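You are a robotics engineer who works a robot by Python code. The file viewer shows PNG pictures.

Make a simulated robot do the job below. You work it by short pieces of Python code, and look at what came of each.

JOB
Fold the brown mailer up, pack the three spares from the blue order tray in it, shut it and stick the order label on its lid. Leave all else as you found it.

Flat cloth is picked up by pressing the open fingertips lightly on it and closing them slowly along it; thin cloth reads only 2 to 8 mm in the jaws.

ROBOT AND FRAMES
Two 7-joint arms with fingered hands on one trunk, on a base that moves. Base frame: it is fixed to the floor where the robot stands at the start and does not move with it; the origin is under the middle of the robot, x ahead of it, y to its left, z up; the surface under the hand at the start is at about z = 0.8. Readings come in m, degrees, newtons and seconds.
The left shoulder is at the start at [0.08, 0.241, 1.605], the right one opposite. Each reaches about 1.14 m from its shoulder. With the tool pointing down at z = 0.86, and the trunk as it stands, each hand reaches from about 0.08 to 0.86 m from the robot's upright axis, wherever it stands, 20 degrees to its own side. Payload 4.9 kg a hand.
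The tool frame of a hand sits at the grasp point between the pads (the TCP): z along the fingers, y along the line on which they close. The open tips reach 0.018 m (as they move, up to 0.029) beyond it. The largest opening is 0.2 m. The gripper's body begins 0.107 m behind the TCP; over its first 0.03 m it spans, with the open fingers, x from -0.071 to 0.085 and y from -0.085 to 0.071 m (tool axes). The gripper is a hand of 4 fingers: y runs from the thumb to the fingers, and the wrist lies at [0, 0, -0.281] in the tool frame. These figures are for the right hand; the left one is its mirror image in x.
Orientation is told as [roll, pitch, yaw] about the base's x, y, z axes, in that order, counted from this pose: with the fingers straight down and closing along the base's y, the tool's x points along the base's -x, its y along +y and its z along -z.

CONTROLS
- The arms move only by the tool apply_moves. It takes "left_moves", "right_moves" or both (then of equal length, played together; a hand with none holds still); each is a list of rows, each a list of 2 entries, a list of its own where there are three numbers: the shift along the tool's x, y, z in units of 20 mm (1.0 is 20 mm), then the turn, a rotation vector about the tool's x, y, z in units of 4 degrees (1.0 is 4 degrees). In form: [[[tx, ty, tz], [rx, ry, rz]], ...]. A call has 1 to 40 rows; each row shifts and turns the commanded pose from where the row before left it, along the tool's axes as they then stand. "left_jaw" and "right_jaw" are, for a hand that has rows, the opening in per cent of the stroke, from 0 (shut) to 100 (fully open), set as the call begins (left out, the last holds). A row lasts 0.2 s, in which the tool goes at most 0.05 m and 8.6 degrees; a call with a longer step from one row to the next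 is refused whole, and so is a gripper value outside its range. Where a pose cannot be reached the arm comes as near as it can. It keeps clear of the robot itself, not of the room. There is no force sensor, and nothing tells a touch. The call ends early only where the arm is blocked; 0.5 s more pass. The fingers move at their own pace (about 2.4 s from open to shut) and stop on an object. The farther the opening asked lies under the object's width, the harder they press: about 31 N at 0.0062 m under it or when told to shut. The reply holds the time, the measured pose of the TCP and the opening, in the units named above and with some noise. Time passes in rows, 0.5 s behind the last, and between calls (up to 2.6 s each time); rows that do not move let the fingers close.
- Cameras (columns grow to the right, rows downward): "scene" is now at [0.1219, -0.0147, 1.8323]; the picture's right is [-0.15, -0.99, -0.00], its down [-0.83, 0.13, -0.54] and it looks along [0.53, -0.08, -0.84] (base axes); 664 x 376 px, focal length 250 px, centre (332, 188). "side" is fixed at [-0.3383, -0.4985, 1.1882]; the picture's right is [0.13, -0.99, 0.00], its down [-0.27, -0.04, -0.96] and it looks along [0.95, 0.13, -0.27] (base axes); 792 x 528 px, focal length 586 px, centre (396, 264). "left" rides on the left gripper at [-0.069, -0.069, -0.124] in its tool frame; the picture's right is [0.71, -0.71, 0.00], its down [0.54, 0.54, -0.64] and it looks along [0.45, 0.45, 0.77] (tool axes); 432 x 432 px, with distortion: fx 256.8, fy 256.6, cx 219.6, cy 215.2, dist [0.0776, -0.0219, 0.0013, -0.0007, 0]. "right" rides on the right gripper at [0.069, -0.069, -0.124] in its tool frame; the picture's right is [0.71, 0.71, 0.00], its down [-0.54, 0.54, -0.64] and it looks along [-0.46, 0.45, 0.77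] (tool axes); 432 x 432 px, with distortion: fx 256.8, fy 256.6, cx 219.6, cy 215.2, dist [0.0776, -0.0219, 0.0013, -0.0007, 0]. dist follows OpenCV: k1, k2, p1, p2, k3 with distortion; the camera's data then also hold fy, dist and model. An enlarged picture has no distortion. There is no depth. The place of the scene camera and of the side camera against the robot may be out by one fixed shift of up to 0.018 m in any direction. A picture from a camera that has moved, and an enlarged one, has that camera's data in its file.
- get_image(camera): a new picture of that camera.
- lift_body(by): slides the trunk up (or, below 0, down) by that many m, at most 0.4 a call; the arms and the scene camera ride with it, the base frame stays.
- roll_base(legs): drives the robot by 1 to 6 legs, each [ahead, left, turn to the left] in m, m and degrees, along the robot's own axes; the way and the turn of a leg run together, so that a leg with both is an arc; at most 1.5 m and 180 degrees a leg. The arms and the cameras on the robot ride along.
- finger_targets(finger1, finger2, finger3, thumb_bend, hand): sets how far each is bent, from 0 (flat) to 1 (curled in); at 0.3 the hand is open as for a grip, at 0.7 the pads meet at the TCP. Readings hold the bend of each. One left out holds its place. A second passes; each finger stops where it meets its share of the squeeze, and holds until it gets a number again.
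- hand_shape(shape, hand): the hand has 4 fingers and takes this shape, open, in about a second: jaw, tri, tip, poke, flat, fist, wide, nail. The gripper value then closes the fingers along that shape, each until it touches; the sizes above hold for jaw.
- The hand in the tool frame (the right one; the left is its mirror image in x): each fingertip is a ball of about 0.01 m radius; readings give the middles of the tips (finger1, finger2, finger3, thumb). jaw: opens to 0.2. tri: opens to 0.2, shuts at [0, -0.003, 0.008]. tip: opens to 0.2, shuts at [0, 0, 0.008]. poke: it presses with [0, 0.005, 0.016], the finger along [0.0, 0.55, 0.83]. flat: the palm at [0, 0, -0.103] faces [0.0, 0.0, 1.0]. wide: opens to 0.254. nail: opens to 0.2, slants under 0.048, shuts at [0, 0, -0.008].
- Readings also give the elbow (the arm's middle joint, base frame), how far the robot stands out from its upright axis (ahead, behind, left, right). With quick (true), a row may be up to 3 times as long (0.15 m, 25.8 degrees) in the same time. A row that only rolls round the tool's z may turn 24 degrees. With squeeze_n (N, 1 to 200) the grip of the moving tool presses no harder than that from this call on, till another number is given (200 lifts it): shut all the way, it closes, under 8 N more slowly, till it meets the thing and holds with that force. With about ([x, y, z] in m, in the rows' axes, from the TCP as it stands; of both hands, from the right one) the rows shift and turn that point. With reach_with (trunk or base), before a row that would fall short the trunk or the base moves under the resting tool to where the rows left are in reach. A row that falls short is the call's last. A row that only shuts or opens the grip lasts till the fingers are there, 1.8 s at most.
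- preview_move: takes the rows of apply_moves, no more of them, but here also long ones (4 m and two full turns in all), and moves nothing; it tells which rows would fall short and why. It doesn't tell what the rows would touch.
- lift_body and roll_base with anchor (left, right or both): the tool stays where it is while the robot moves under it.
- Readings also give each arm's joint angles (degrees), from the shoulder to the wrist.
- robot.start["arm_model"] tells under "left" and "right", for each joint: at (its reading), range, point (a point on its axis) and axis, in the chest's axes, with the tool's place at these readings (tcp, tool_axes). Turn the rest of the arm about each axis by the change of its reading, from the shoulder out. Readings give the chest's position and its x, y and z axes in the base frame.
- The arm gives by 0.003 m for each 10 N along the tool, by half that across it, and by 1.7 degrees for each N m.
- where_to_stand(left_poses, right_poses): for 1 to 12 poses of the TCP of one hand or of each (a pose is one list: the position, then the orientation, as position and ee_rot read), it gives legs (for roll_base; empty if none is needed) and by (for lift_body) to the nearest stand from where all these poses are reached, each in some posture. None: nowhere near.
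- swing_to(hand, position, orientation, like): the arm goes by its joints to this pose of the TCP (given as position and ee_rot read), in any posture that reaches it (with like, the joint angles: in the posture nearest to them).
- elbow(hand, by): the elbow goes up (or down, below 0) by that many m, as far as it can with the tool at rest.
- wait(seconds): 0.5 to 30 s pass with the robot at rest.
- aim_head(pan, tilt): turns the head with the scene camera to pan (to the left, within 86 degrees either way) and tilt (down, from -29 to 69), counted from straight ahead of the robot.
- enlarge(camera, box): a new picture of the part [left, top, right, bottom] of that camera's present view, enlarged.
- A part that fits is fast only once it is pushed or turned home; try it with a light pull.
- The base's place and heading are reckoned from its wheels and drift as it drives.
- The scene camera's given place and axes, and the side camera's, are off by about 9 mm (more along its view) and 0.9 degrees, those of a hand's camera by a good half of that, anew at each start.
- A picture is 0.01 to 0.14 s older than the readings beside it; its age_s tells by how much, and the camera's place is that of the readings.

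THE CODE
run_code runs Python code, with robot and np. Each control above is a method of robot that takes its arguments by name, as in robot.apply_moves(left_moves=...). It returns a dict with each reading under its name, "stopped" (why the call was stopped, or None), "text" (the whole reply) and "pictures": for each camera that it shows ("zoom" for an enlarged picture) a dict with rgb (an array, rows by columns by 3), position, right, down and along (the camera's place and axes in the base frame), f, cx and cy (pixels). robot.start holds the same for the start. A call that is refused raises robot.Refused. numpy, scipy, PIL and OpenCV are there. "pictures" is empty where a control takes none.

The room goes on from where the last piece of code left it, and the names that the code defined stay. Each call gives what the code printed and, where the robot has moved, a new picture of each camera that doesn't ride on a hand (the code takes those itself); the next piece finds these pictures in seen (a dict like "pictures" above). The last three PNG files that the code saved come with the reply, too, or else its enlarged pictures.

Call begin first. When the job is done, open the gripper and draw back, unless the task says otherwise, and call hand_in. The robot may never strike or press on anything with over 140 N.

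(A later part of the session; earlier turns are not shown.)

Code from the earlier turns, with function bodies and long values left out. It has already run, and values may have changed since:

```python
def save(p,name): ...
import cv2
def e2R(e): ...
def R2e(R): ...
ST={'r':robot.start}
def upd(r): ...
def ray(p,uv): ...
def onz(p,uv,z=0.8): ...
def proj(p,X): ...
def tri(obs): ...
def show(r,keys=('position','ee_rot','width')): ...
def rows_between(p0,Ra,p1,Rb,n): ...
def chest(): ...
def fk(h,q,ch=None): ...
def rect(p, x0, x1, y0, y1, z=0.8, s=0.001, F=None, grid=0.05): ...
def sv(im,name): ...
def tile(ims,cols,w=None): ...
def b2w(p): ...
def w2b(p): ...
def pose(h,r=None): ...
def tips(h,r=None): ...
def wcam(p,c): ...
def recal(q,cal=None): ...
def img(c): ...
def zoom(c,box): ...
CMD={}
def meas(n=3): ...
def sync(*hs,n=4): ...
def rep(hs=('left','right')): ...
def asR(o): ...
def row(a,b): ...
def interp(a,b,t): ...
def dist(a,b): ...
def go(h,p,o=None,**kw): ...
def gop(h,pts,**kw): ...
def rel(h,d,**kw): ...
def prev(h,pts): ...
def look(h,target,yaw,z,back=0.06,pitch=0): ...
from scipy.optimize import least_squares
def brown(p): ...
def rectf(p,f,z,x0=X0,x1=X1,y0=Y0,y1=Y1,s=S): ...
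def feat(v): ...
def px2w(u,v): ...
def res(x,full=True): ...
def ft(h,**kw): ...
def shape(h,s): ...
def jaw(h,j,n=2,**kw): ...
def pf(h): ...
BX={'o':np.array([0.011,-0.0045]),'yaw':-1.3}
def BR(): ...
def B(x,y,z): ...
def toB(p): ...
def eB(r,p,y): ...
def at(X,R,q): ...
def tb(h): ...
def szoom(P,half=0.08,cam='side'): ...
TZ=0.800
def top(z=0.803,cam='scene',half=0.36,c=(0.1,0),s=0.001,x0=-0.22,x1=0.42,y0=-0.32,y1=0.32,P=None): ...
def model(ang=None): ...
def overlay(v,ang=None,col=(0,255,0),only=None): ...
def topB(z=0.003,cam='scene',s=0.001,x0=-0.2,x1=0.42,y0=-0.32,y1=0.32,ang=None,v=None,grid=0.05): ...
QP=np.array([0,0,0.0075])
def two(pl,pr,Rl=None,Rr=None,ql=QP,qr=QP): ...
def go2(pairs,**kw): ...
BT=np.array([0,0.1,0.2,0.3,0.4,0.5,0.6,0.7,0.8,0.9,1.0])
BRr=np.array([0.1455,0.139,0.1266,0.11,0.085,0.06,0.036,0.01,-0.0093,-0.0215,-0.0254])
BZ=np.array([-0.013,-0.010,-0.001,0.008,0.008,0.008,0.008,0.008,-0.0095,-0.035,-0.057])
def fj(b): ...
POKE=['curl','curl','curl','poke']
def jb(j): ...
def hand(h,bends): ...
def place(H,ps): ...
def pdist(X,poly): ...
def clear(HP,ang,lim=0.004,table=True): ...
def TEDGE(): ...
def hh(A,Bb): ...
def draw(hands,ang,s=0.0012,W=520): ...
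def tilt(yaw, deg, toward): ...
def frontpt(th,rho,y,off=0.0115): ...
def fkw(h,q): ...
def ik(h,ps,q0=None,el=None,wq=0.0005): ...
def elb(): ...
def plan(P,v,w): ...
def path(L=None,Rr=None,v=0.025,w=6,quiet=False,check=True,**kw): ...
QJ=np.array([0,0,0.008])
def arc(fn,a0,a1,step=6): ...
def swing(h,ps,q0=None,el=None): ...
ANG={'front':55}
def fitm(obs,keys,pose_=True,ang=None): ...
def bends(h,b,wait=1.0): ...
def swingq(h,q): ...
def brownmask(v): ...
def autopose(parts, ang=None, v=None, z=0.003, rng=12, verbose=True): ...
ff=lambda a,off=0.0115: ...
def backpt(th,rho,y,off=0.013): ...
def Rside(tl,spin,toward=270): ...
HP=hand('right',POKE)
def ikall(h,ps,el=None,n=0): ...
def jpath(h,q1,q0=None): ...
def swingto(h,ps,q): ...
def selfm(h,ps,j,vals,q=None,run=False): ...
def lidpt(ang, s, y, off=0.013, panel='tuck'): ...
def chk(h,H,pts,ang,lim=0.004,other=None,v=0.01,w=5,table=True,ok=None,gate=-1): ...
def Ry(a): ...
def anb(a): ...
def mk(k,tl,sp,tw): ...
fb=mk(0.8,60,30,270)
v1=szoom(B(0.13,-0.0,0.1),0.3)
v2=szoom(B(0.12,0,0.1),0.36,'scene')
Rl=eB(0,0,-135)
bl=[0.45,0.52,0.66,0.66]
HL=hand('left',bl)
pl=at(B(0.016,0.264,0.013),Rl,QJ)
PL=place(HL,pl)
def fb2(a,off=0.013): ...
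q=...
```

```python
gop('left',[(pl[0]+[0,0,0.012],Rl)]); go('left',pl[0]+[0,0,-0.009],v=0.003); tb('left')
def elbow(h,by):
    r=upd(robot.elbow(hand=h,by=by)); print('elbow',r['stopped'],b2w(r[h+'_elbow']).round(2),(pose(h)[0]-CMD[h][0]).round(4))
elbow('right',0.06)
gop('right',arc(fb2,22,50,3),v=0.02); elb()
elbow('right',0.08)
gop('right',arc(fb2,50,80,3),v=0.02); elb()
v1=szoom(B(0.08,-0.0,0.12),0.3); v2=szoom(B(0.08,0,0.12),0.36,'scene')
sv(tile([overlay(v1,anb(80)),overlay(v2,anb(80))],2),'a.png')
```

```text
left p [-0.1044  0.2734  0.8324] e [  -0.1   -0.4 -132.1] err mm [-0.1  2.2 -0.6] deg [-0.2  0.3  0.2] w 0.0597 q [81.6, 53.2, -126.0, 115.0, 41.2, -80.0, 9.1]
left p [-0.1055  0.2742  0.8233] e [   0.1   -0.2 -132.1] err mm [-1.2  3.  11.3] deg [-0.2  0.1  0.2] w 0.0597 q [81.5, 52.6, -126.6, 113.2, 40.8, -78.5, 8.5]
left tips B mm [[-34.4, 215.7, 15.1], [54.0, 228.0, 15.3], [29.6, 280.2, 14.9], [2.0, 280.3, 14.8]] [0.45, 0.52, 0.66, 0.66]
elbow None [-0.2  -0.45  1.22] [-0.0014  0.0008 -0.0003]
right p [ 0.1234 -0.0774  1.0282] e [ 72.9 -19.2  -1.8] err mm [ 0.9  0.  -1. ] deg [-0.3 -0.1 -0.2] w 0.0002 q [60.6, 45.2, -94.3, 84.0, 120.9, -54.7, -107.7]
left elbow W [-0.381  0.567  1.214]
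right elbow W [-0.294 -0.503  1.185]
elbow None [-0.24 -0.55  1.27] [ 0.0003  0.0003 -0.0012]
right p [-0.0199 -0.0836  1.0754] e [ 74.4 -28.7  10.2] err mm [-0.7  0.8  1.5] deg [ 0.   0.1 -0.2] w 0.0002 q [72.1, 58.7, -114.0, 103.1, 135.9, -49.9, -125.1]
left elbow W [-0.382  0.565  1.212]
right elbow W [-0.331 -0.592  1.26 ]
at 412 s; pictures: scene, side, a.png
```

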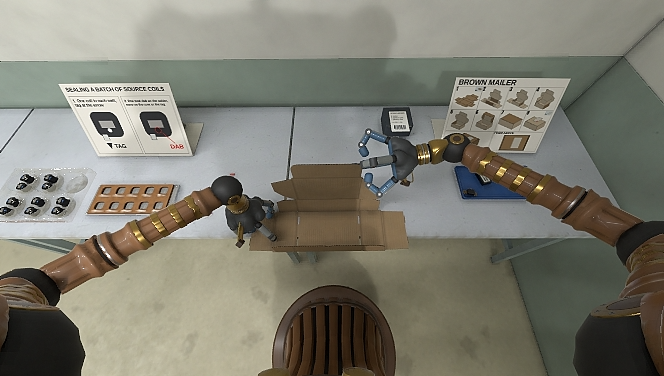

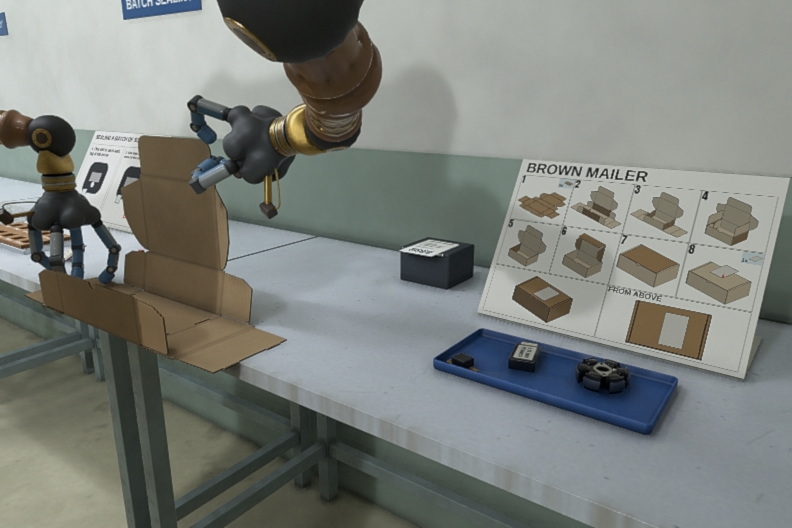

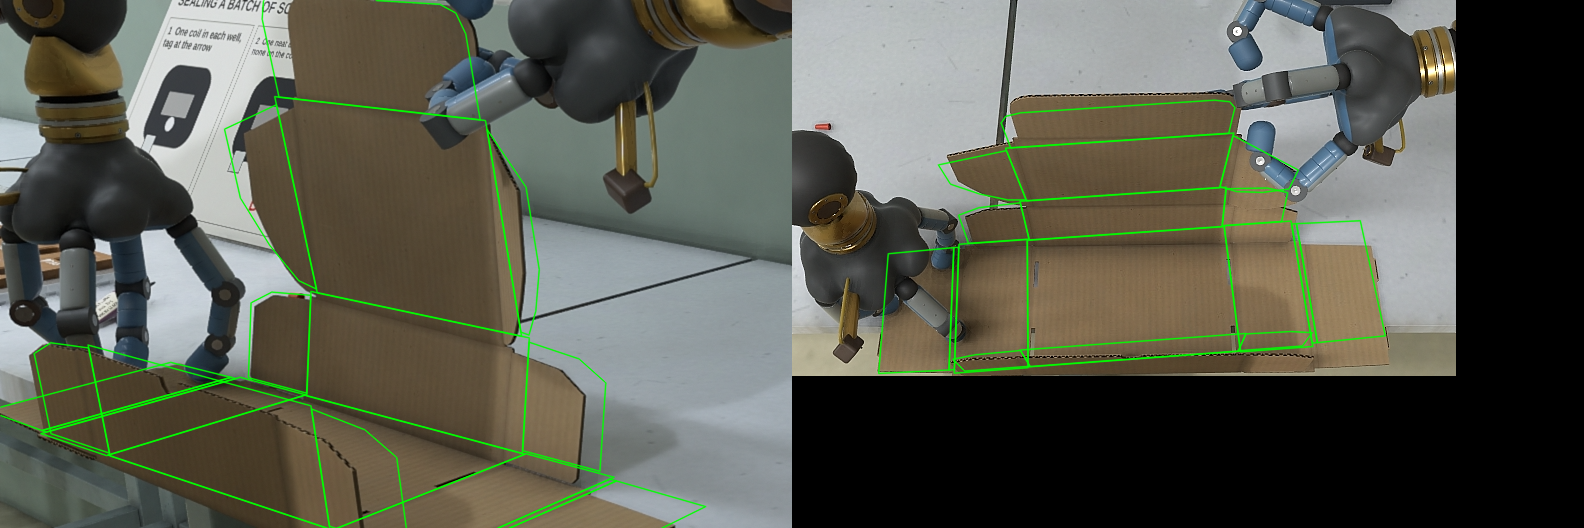

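```python
from scipy.ndimage import map_coordinates
def curb(h):
    r=ST['r']
    if r[h+'_shape']=='poke': return POKE
    out=[]
    for t in r[h+'_fingertips']:
        pass
    sx=1 if h=='right' else -1
    for d,t in zip([(sx,0),(0,1),(-sx,0),(0,-1)],r[h+'_fingertips']):
        rr=t[0]*d[0]+t[1]*d[1]; g=np.linspace(0,1,101); e=np.hypot(np.interp(g,BT,BRr)-rr,np.interp(g,BT,BZ)-t[2])
        out.append(float(g[e.argmin()]) if e.min()<0.008 else ('curl' if t[2]<-0.02 else 'nail'))
    return out
def curH(h): return place(hand(h,curb(h)),pose(h))
def robmask(v):
    m=np.zeros(v['rgb'].shape[:2],'uint8')
    for h in ('left','right'):
        S_=curH(h)[0]; P=[(B(*s[:3]),s[3]+0.007) for s in S_]
        pts=fkw(h,ST['r'][h+'_joint angles'])[2]
        for a,b,rr in ((pts[5],pts[3],0.06),(pts[3],pts[1],0.085)): P+=[(a+(b-a)*t,rr) for t in np.linspace(0,1,14)]
        for X,rr in P:
            d=(X-v['position'])@v['along']
            if d>0.12:
                uv=proj(v,X)[0]
                if np.abs(uv).max()<5000: cv2.circle(m,(int(uv[0]),int(uv[1])),int(rr/d*v['f']*np.linalg.norm(X-v['position'])/d),1,-1)
    return m
def silfit(vs,keys,pose_=True,rng=(25,14,8,5,4),ang=None,skip=(),quiet=False):
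    ang=ANG if ang is None else ang
    F=[];RM=[]
    for v in vs:
        a=cv2.GaussianBlur(np.asarray(v['rgb']).astype('float32'),(0,0),0.7); f=(a[...,0]-a[...,1])/(a.sum(2)+10)
        F.append(np.clip((f-0.015)/0.045,0,1)); RM.append(robmask(v))
    x=np.r_[BX['o']*1000,BX['yaw'],[ang.get(k,0) for k in keys]].astype(float); x00=x.copy()
    def setx(x):
        if pose_: BX['o']=x[:2]/1000; BX['yaw']=float(x[2])
        M=model({**ang,**dict(zip(keys,x[3:]))}); o=B(0,0,0); R=BR()
        return {n:p@R.T+o for n,p in M.items()}
    for R_ in rng:
        M=setx(x); smp=[]
        for k,v in enumerate(vs):
            um=np.zeros(F[k].shape,'uint8'); Hh,Ww=um.shape
            for p in M.values(): cv2.fillPoly(um,[np.round(proj(v,p)).astype('int32')],1)
            for n,p in M.items():
                if n in skip: continue
                uv=proj(v,p)
                for e in range(len(p)):
                    e2=(e+1)%len(p); d=uv[e2]-uv[e]; L=np.linalg.norm(d)
                    if L<10: continue
                    nn=np.array([d[1],-d[0]])/L; nn*=np.sign(nn@(uv[e]+d/2-uv.mean(0)))
                    for s in np.linspace(0.15,0.85,int(np.clip(L/10,2,10))):
                        c=proj(v,p[e]+(p[e2]-p[e])*s)[0]; o=np.arange(-R_,R_+.1,0.5); Q=c+np.outer(o,nn)
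                        if Q.min()<1 or Q[:,0].max()>Ww-2 or Q[:,1].max()>Hh-2: continue
                        qi=np.round(Q).astype(int)
                        if RM[k][qi[:,1],qi[:,0]].any() or um[qi[o>2.5,1],qi[o>2.5,0]].any(): continue
                        f=map_coordinates(F[k],[Q[:,1],Q[:,0]],order=1); tr=np.where((f[:-1]>=0.5)&(f[1:]<0.5))[0]
                        if len(tr)==0 or f[-3:].mean()>0.4: continue
                        i=tr[-1]; smp.append((k,n,e,e2,s,nn,c+nn*(o[i]+0.5*(f[i]-0.5)/(f[i]-f[i+1]))))
        def res(x):
            M=setx(x); out=[]
            for k,v in enumerate(vs):
                ss=[s for s in smp if s[0]==k]
                if not ss: continue
                uv=proj(v,np.array([M[n][e]+(M[n][e2]-M[n][e])*s for _,n,e,e2,s,_,_ in ss]))
                out.append(((np.array([s[6] for s in ss])-uv)*np.array([s[5] for s in ss])).sum(1)-0.5)
            return np.r_[np.concatenate(out),(x-x00)*0.03]
        x=least_squares(res,x,loss='soft_l1' if R_>10 else 'cauchy',f_scale=max(1.5,R_/6),diff_step=None,x_scale=1.0).x
    r=res(x); ang.update({k:round(float(a),1) for k,a in zip(keys,x[3:])})
    if not quiet: print('fit o',BX['o'].round(4),'yaw %.2f'%BX['yaw'],{k:a for k,a in ang.items()},'n',len(smp),'med px %.1f'%np.median(np.abs(r)))
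def views2(c=(0.05,0,0.1),hs=0.33,hc=0.38): return szoom(B(*c),hs),szoom(B(*c),hc,'scene')
def showfit(vs,name='a.png',ang=None): sv(tile([overlay(v,ANG if ang is None else ang) for v in vs],2),name)
ANG.update(back=76,lid=15); BX['o']=BX['o']+[-0.015,0]; BX['yaw']-=3.5
vs=views2(); silfit(vs,['back','lid','fR','front']); showfit(vs); tb('left')
```

```text
fit o [-0.1233  0.0035] yaw -1.00 {'front': 41.6, 'back': 78.9, 'lid': 10.8, 'fR': 25.9} n 220 med px 0.5
left tips B mm [[-29.7, 204.8, 15.9], [51.5, 227.2, 13.8], [25.3, 280.3, 13.1], [3.5, 280.2, 14.0]] [0.43, 0.52, 0.69, 0.66]
at 412 s; pictures: a.png
```

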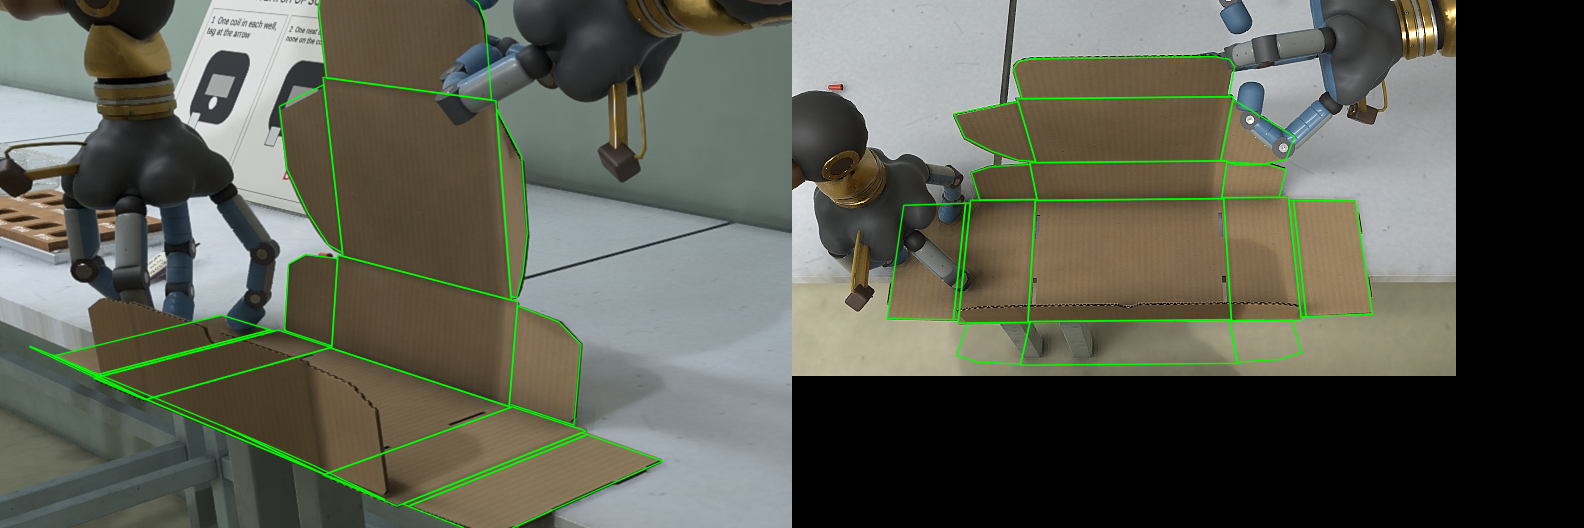

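```python
ANG['front']=88; tb('right')
def anb(a): return {**ANG,'back':a,'lid':float(np.interp(a,[6,25,80,135],[-2,9,11,16]))}
gop('right',arc(fb2,80,102,3),v=0.02); elb()
ANG.update(anb(102)); vs=views2(); silfit(vs,['back','lid','fR']); showfit(vs); tb('right')
```

```text
right tips B mm [[78.2, -129.7, 268.1], [89.9, -117.6, 314.2], [137.8, -116.7, 301.9], [103.9, -77.8, 273.2]] [0.75, 0.75, 0.75, 0.81]
right p [-0.1322 -0.0903  1.06  ] e [ 74.3 -25.7  13.4] err mm [-0.2  1.2 -0.9] deg [0.1 0.  0. ] w 0.0002 q [81.7, 61.4, -125.4, 113.2, 133.3, -48.6, -125.8]
left elbow W [-0.375  0.564  1.212]
right elbow W [-0.395 -0.617  1.271]
fit o [-0.1289  0.0049] yaw -2.32 {'front': 88, 'back': 97.7, 'lid': 16.8, 'fR': 25.9} n 211 med px 0.5
right tips B mm [[-23.0, -141.7, 254.6], [-9.9, -128.0, 299.9], [37.1, -123.5, 285.1], [-1.2, -87.9, 257.8]] [0.75, 0.75, 0.75, 0.81]
at 415 s; pictures: scene, side, a.png
```

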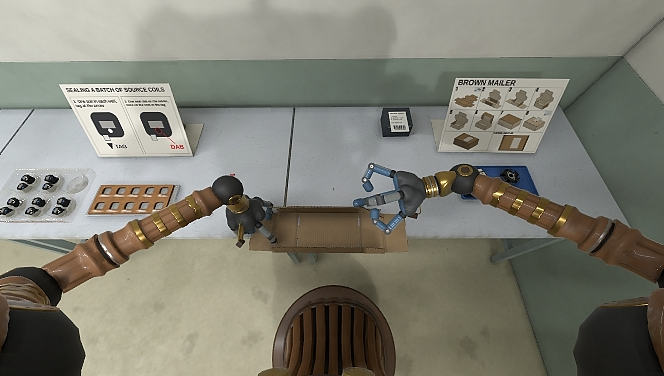

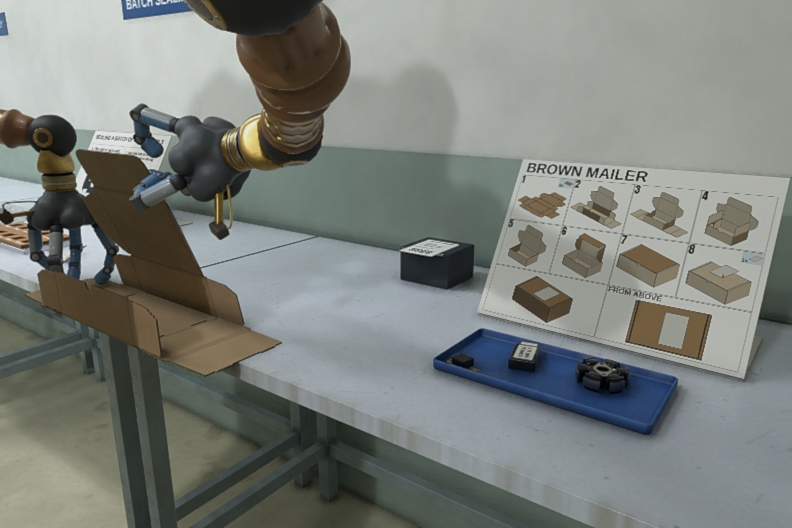

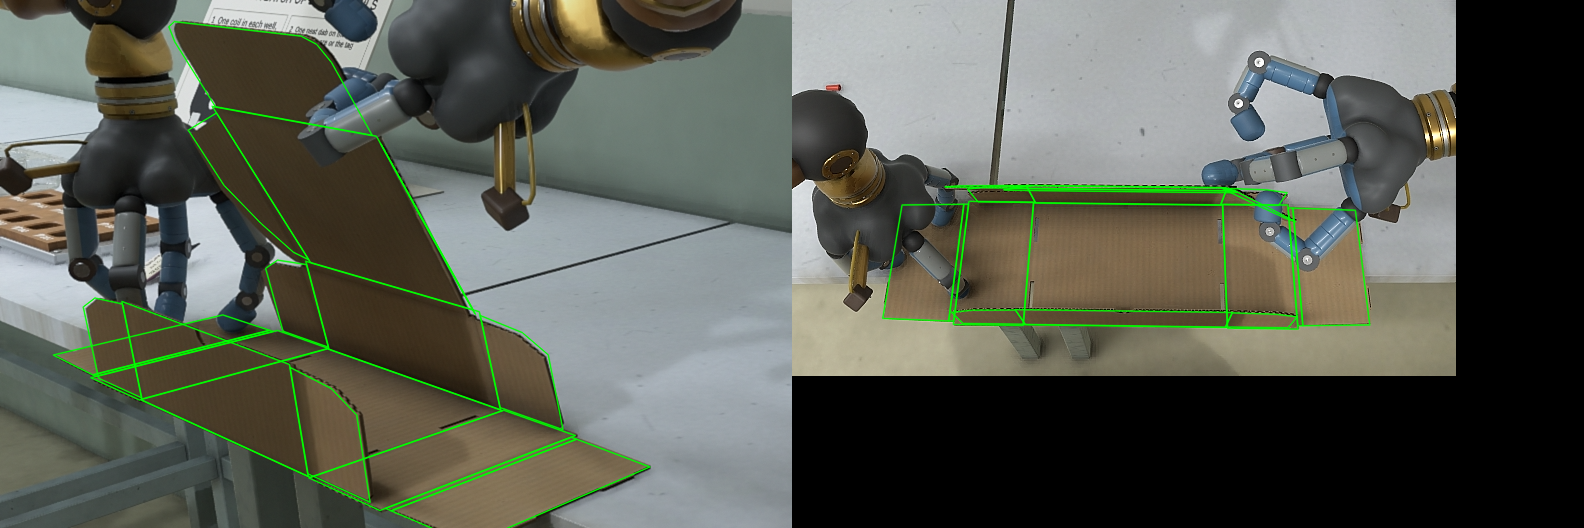

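```python
def anb(a): return {**ANG,'back':a,'lid':float(np.interp(a,[6,25,80,98,135],[-2,9,12,17,21]))}
gop('right',arc(fb2,99,122,3),v=0.02); elb()
ANG.update(anb(122)); vs=views2((0,0,0.08)); silfit(vs,['back','lid','fR']); showfit(vs); tb('right')
```

```text
right p [-0.2361 -0.0878  1.0015] e [ 75.1 -19.9  16.9] err mm [ 0.7 -2.   0.4] deg [-0.  -0.  -0.2] w 0.0002 q [87.1, 60.6, -137.8, 114.4, 130.1, -49.3, -128.6]
left elbow W [-0.377  0.567  1.214]
right elbow W [-0.437 -0.618  1.26 ]
fit o [-0.131   0.0026] yaw -2.77 {'front': 88, 'back': 127.4, 'lid': 10.5, 'fR': 59.7} n 159 med px 0.4
right tips B mm [[-121.0, -143.6, 199.2], [-104.6, -127.9, 242.7], [-59.8, -120.4, 223.2], [-103.1, -88.2, 199.4]] [0.75, 0.75, 0.75, 0.8]
at 417 s; pictures: scene, side, a.png
```

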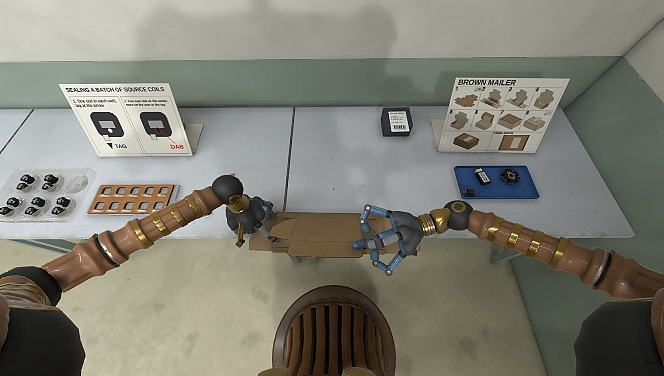

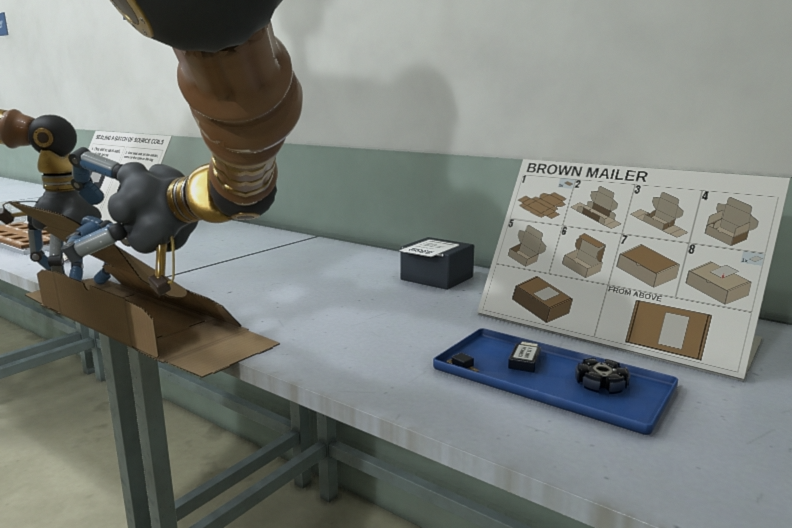

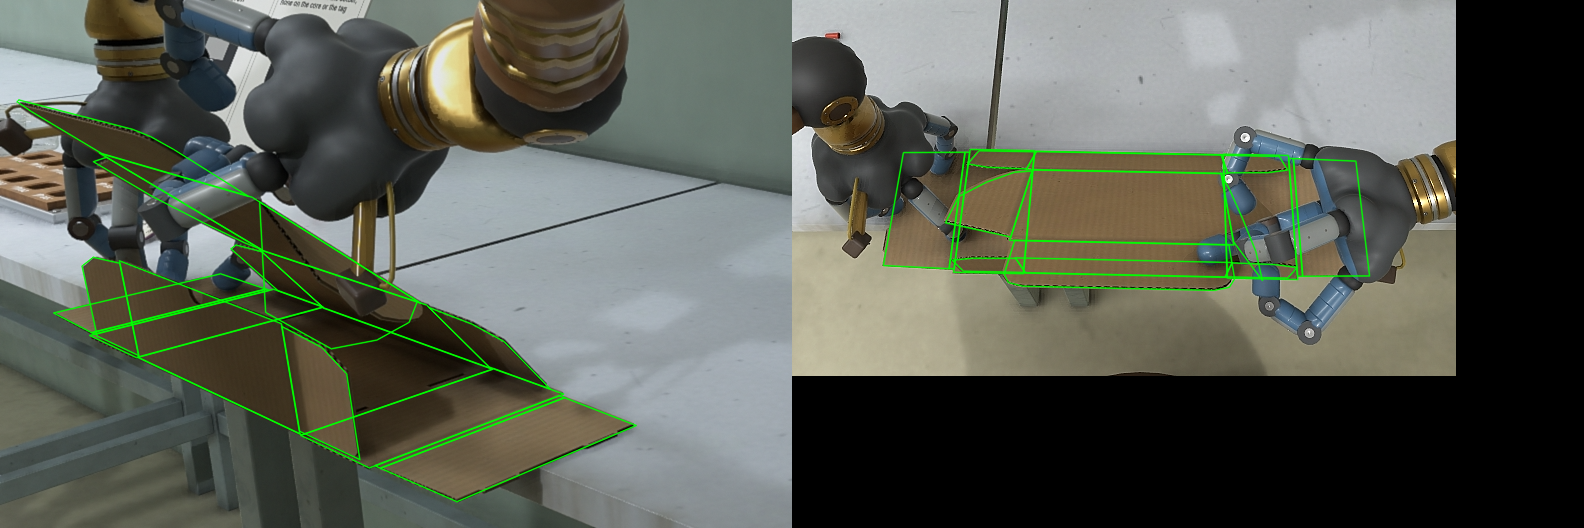

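```python
ANG['fR']=26
def anb(a): return {**ANG,'back':a,'lid':float(np.interp(a,[80,90,135],[0,2,11]))}
gop('right',arc(fb2,128,135.5,2),v=0.01)
ANG.update(anb(135)); vs=views2((0,0,0.08)); silfit(vs,['back','lid']); ims=[overlay(v,ANG) for v in vs]
gop('right',arc(fb2,135,76,3),v=0.02); elb()
ANG.update(back=88,lid=0); vs=views2(); silfit(vs,['back','lid']); sv(tile(ims+[overlay(v,ANG) for v in vs],2),'a.png')
```

```text
right p [-0.2642 -0.088   0.9769] e [ 76.2 -16.6  19.5] err mm [ 0.1 -2.1  0.2] deg [ 0.1 -0.2 -0.1] w 0.0002 q [85.9, 59.8, -140.7, 111.4, 131.1, -51.5, -130.0]
fit o [-0.1332  0.0037] yaw -3.30 {'front': 88, 'back': 134.3, 'lid': 11.5, 'fR': 26} n 167 med px 0.4
right p [ 0.0157 -0.1019  1.0611] e [ 74.8 -28.7   3. ] err mm [-0.2 -1.5 -2.5] deg [ 0.2 -0.1  0.1] w 0.0002 q [73.3, 57.1, -113.6, 100.2, 136.5, -46.4, -125.7]
left elbow W [-0.375  0.566  1.215]
right elbow W [-0.341 -0.588  1.25 ]
fit o [-0.1703  0.0018] yaw -11.57 {'front': 88, 'back': 96.3, 'lid': 1.9, 'fR': 26} n 205 med px 0.5
at 424 s; pictures: scene, side, a.png
```

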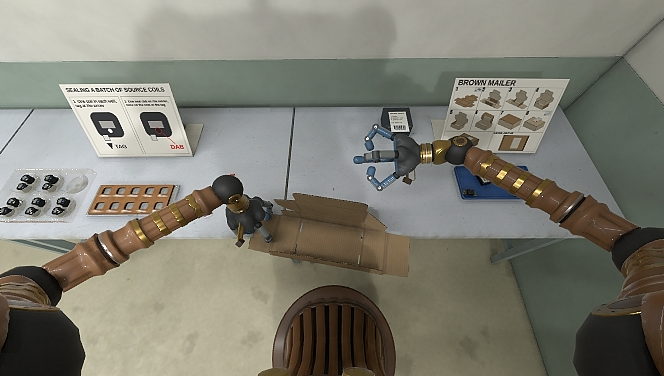

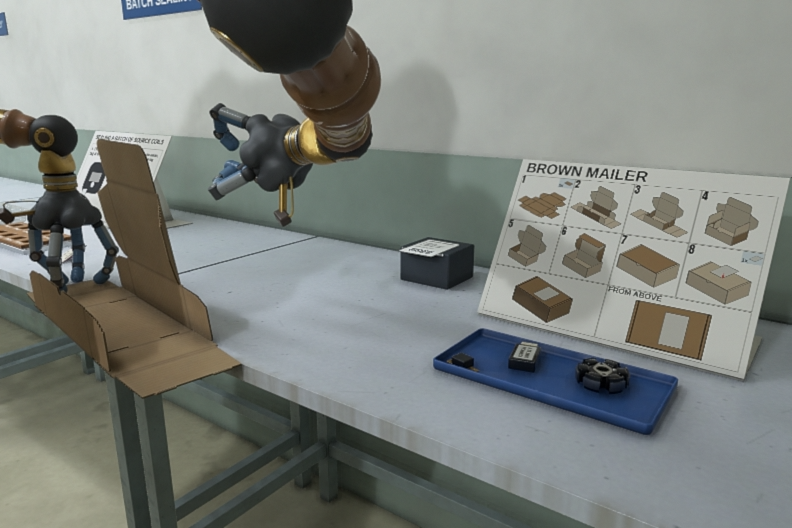

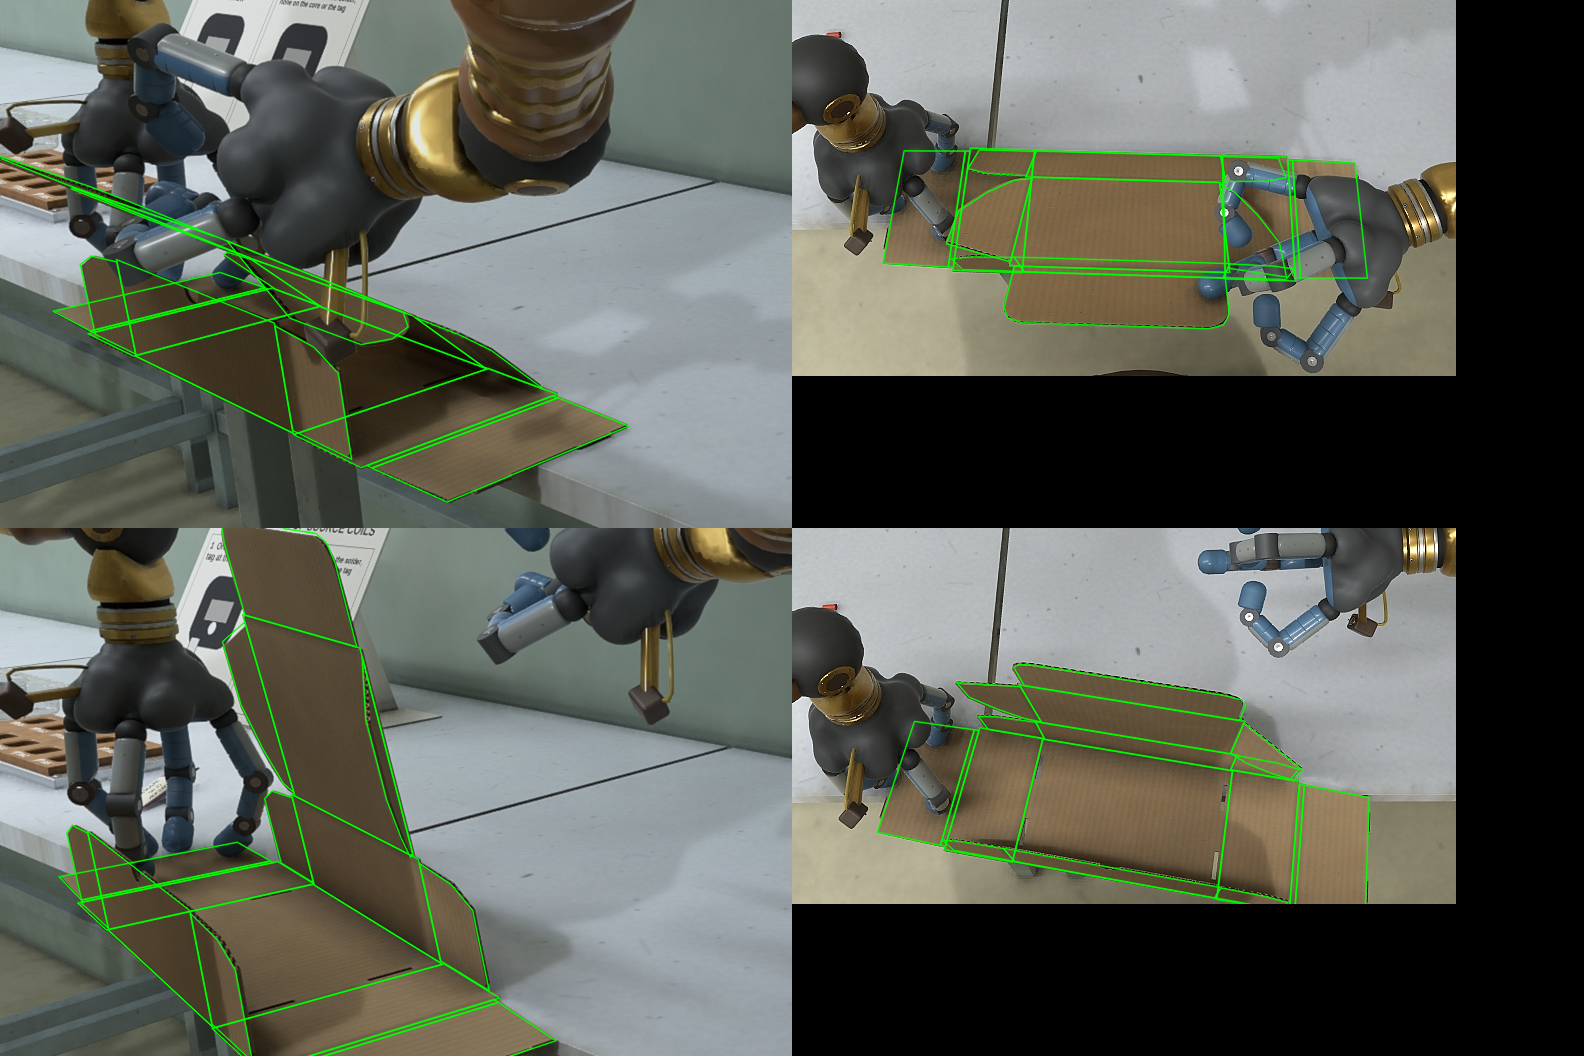

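```python
def TEDGE(): return -0.2
def tableclear(H,ps):
    S,N=H; X=S[:,:3]@ps[1].T+ps[0]; dx=-0.1475+0.0286*X[:,1]-X[:,0]; dz=X[:,2]-TZ
    return np.where(dx<0,dz,np.hypot(dx,np.maximum(dz,0)))-S[:,3]
def clear(HP_,ang,lim=0.004,table=True):
    S,N=HP_; out={}
    items=[(n,pdist(S[:,:3],p)-S[:,3]-0.0015) for n,p in model(ang).items()]
    if table:
        X=S[:,:3]@BR().T+B(0,0,0); dx=-0.1475+0.0286*X[:,1]-X[:,0]; dz=X[:,2]-TZ
        items.append(('table',np.where(dx<0,dz,np.hypot(dx,np.maximum(dz,0)))-S[:,3]))
    for n,d in items:
        for i in np.where(d<lim)[0]:
            k=N[i]+'/'+n; out[k]=min(out.get(k,99),round(d[i]*1000))
    return out
print(B(-0.073,-0.265,0), toB(tips('left')).round(3))
for yaw,tl,tw in [(0,30,280),(0,40,290),(10,40,280),(20,40,300),(0,45,270)]:
    R=tilt(yaw,tl,tw); ps=at(B(-0.09,-0.262,0.0),R,QP)
    q,e,E=ik('right',ps,el=np.array([-0.4,-0.6,1.25]),q0=[85,55,-125,110,80,-50,-60]); print(yaw,tl,tw,clear(place(HP,ps),ANG,0.012),q.round(0),np.round(e,3),E.round(2))
```

```text
[-0.2949 -0.2432  0.8   ] [[-0.027  0.226  0.014]
 [ 0.05   0.252  0.016]
 [ 0.022  0.296  0.012]
 [-0.004  0.289  0.015]]
0 30 280 {'f3_2/iR': 11, 'th_1/iR': 10, 'th_2/iR': 4, 'th_tip/iR': 6} [ 105.   60. -145.  117.   65.  -54.  -56.] [0.029 4.813] [-0.56 -0.61  1.25]
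0 40 290 {'f3_1/iR': 3, 'f3_2/iR': 0, 'th_1/iR': 5, 'th_2/iR': 3, 'th_tip/iR': 6} [ 105.   60. -145.  110.   82.  -53.  -70.] [0.011 1.793] [-0.56 -0.61  1.25]
10 40 280 {'th_1/iR': 4, 'th_2/iR': 3, 'th_tip/iR': 6} [ 105.   61. -145.  111.   84.  -49.  -84.] [0.028 4.656] [-0.56 -0.61  1.26]
20 40 300 {'f3_1/iR': 9, 'f3_2/iR': 6, 'th_1/iR': 0, 'th_2/iR': -1, 'th_tip/iR': 6} [ 101.   60. -145.  110.   83.  -54.  -85.] [0.    0.001] [-0.53 -0.61  1.26]
0 45 270 {'f3_2/iR': 11, 'th_1/iR': 8, 'th_2/iR': 5, 'th_tip/iR': 6} [ 105.   61. -145.  107.   94.  -45.  -86.] [0.046 7.858] [-0.56 -0.61  1.26]
at 424 s; pictures: none, as the robot has not moved
```

```python
upd(robot.wait(seconds=0.5)); vs=views2((0.03,0,0.08)); silfit(vs,['back','lid'],rng=(8,5,4)); tb('left'); print(ST['r']['t'])
save(szoom(B(0.0,0.24,0.02),0.12),'a.png'); save(szoom(B(0.0,0.24,0.02),0.12,'scene'),'b.png')
```

```text
fit o [-0.1703  0.0017] yaw -11.49 {'front': 88, 'back': 96.4, 'lid': 1.7, 'fR': 26} n 236 med px 0.6
left tips B mm [[-28.4, 227.2, 15.2], [48.8, 252.6, 16.4], [20.4, 297.0, 13.0], [-5.2, 289.4, 13.9]] [0.48, 0.55, 0.66, 0.67]
424.6
at 425 s; pictures: scene, side, a.png, b.png
```

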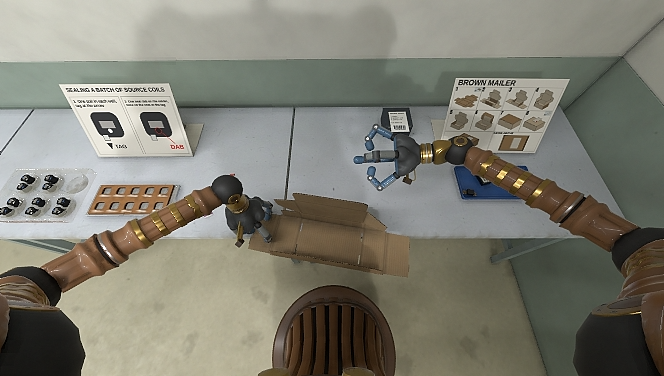

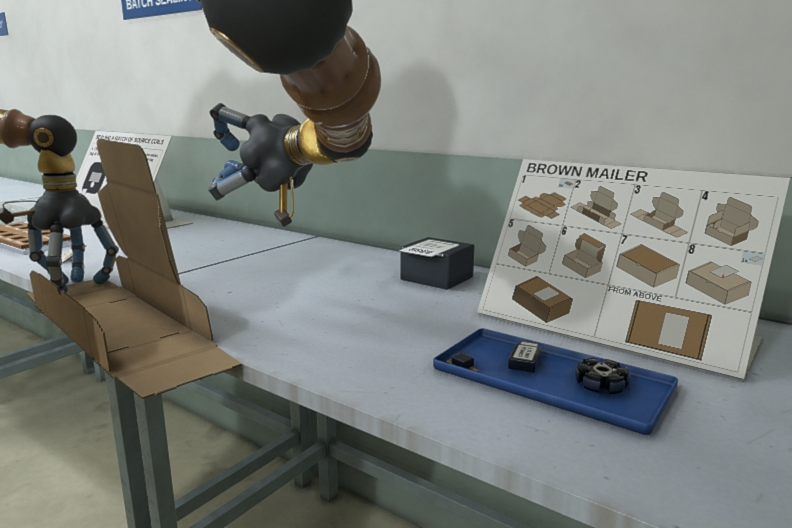

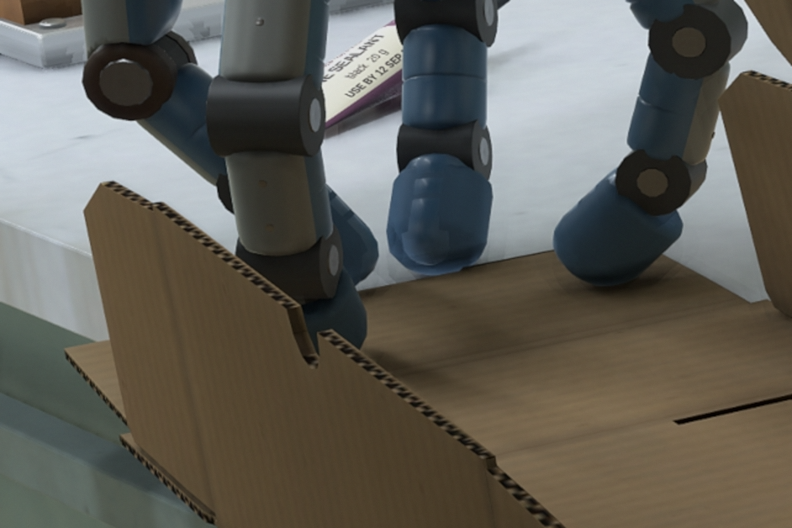

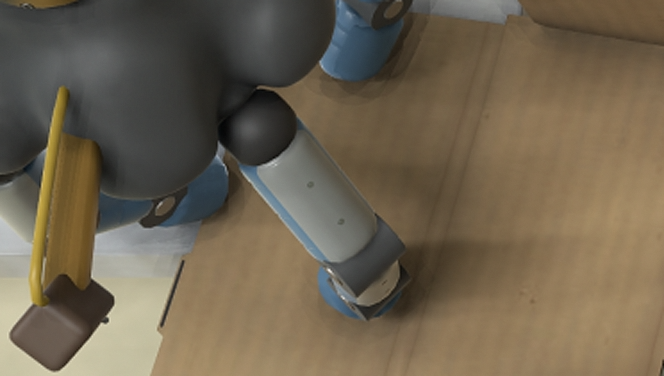

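```python
def Wt(yaw,deg,toward): return BR().T@tilt(yaw,deg,toward)
ps=(np.array([0.03,-0.33,1.0]),Wt(0,30,215))
gop('right',[(CMD['right'][0]+[0.03,-0.08,0],None),ps],v=0.03,w=7); elb()
s1=selfm('right',ps,1,(30,12))
q=s1[-1]
for q0 in ([20,3,-10,q[3],q[4],q[5],q[6]],[-30,-12,35,q[3],q[4],q[5],q[6]],[-60,-30,60,q[3],q[4],q[5],q[6]]):
    q2,e,E=ik('right',ps,q0=q0); print(q2.round(0),np.round(e,3),E.round(2))
```

```text
right p [ 0.0305 -0.3327  0.9996] e [ 18.3 -23.8  -3.8] err mm [ 0.5 -2.7 -0.4] deg [0.  0.4 0.1] w 0.0002 q [85.3, 68.2, -114.2, 120.3, 55.4, -52.2, -47.9]
left elbow W [-0.374  0.563  1.213]
right elbow W [-0.413 -0.653  1.324]
[ 98.  30. -96. 120.  44. -85. -77.] [-0.48 -0.47  1.12] [0. 0.]
[ 99.  12. -85. 120.  34. -97. -92.] [-0.46 -0.35  1.07] [0. 0.]
[  26.    2.   -5.  120.   26. -103. -102.] [0. 0.] [-0.43 -0.27  1.06]
[ -20.    3.   43.  120.   24. -104. -104.] [0. 0.] [-0.42 -0.25  1.06]
[-80. -24.  87. 120.  41. -89. -81.] [0. 0.] [-0.47 -0.43  1.1 ]
at 428 s; pictures: scene, side
```

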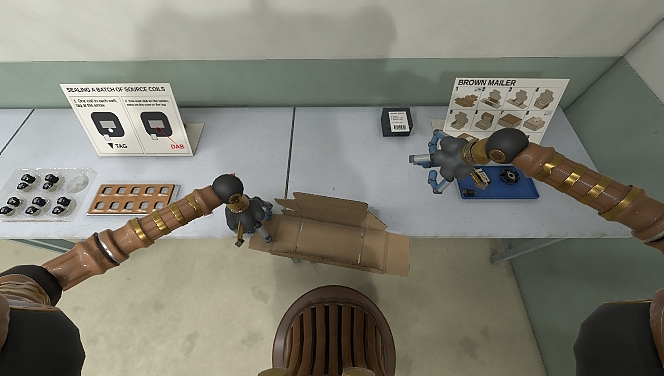

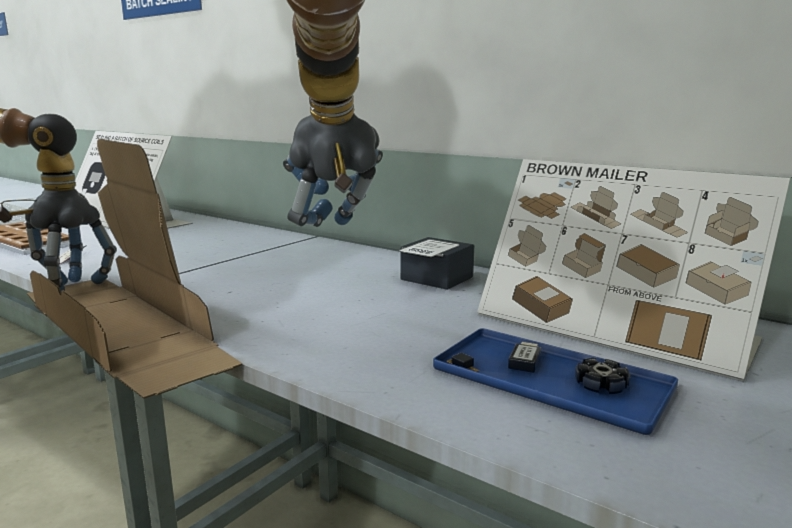

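```python
for q in ([98,30,-96,120,44,-85,-77],[26,2,-5,120,26,-103,-102],[-80,-24,87,120,41,-89,-81]):
    jpath('right',q); swingto('right',ps,q)
vs=views2((0.03,0,0.08)); silfit(vs,['back','lid'],rng=(12,8,5,4))
for yaw,tl,tw in [(0,0,280),(0,20,280),(0,30,280),(45,0,0)]:
    R=tilt(yaw,tl,tw); p_=at(B(-0.09,-0.268,-0.003),R,QP)
    q,e,E=ik('right',p_,el=np.array([-0.55,-0.6,1.25])); print(yaw,tl,tw,clear(place(HP,p_),ANG,0.012),q.round(0),np.round(e,3),E.round(2))
```

```text
[[0.26, -0.29, 0.2], [0.26, -0.28, 0.2], [0.27, -0.28, 0.2], [0.27, -0.28, 0.2], [0.27, -0.28, 0.2], [0.27, -0.28, 0.2], [0.26, -0.28, 0.2]]
right [99.2, 31.0, -97.6, 120.8, 44.5, -84.3, -76.0] [-0.48 -0.47  1.12]
[[0.26, -0.28, 0.2], [0.31, -0.27, 0.26], [0.34, -0.25, 0.29], [0.35, -0.25, 0.3], [0.34, -0.25, 0.29], [0.31, -0.26, 0.25], [0.27, -0.28, 0.2]]
Traceback (most recent call last):
  File "code77", line 3, in <module>
    jpath('right',q); swingto('right',ps,q)
                      ~~~~~~~^^^^^^^^^^^^^^
  File "code50", line 3, in swingto
    r=upd(robot.swing_to(hand=h,position=[float(a) for a in w2b(ps[0])],orientation=[float(a) for a in R2e(WR@ps[1])],like=[float(a) for a in q]))
          ~~~~~~~~~~~~~~^^^^^^^^^^^^^^^^^^^^^^^^^^^^^^^^^^^^^^^^^^^^^^^^^^^^^^^^^^^^^^^^^^^^^^^^^^^^^^^^^^^^^^^^^^^^^^^^^^^^^^^^^^^^^^^^^^^^^^^^^
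Refused: it found no way there; nothing moved
at 431 s; pictures: scene, side
```

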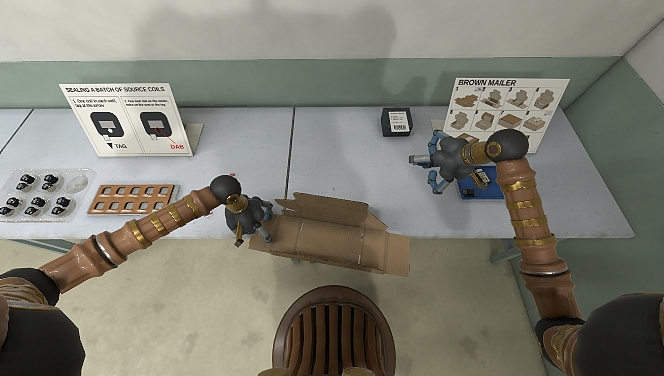

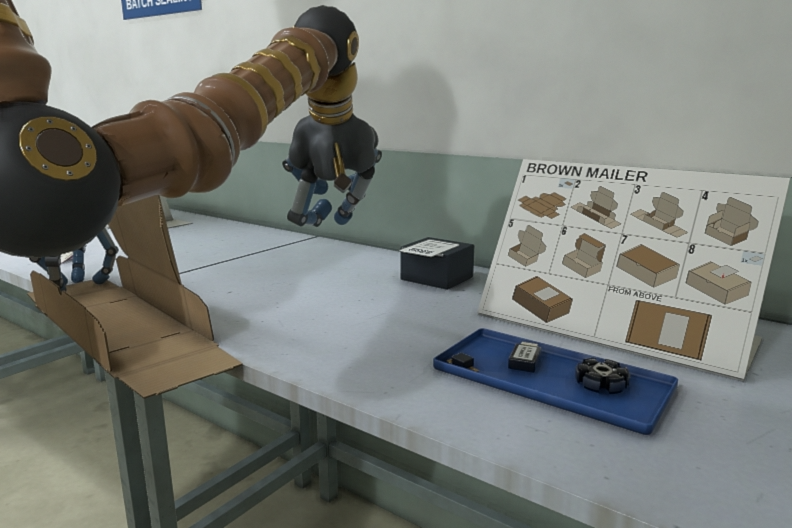

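```python
def try_swings(h,ps,qs):
    for q in qs:
        try: swingto(h,ps,q)
        except robot.Refused as e: print('refused',q,e)
try_swings('right',ps,[[99,12,-85,120,34,-97,-92],[70,4,-50,120,28,-102,-100],[26,2,-5,120,26,-103,-102],[-20,3,43,120,24,-104,-104],[-70,-6,85,120,30,-100,-97],[-80,-24,87,120,41,-89,-81]])
vs=views2((0.03,0,0.08)); silfit(vs,['back','lid'],rng=(12,8,5,4))
for yaw,tl,tw in [(0,0,280),(0,20,280),(0,30,280),(45,0,0)]:
    R=tilt(yaw,tl,tw); p_=at(B(-0.09,-0.268,-0.003),R,QP)
    q,e,E=ik('right',p_,el=np.array([-0.55,-0.6,1.25])); print(yaw,tl,tw,clear(place(HP,p_),ANG,0.012),q.round(0),np.round(e,3),E.round(2))
```

```text
right [101.5, 10.8, -86.4, 120.7, 33.3, -97.7, -92.7] [-0.46 -0.34  1.07]
right [78.3, 2.2, -57.6, 120.8, 27.3, -102.3, -101.1] [-0.44 -0.28  1.06]
right [40.9, 1.2, -19.3, 120.9, 26.2, -103.1, -102.4] [-0.43 -0.27  1.06]
right [-17.2, 1.6, 39.8, 120.8, 25.1, -103.7, -103.8] [-0.43 -0.26  1.06]
right [-78.5, -14.7, 91.0, 120.6, 35.6, -95.7, -88.9] [-0.46 -0.37  1.07]
right [-78.9, -25.2, 84.5, 121.0, 41.3, -88.2, -80.2] [-0.48 -0.44  1.1 ]
fit o [-0.1695  0.001 ] yaw -11.25 {'front': 88, 'back': 96.1, 'lid': 1.9, 'fR': 26} n 194 med px 0.5
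0 0 280 {'f2_0/eFR': -2, 'f2_1/eFR': -2, 'f2_2/eFR': 10, 'th_2/iR': 5, 'th_tip/iR': 7} [-77. -52.  25. 128.  20. -79. -22.] [0. 0.] [-0.54 -0.57  1.2 ]
0 20 280 {'f2_1/eFR': 11, 'th_1/iR': 12, 'th_2/iR': 4, 'th_tip/iR': 7} [-71. -60.  28. 124.  42. -55. -41.] [0. 0.] [-0.59 -0.6   1.25]
0 30 280 {'f3_2/iR': 8, 'th_1/iR': 9, 'th_2/iR': 4, 'th_tip/iR': 7} [-70. -62.  29. 119.  59. -47. -56.] [0. 0.] [-0.6  -0.6   1.26]
45 0 0 {'th_2/iR': 2, 'th_tip/iR': 7} [-80. -53.  25. 128.  20. -78. -65.] [0. 0.] [-0.53 -0.58  1.21]
at 448 s; pictures: scene, side, 553_zoom.png, 555_zoom.png
```

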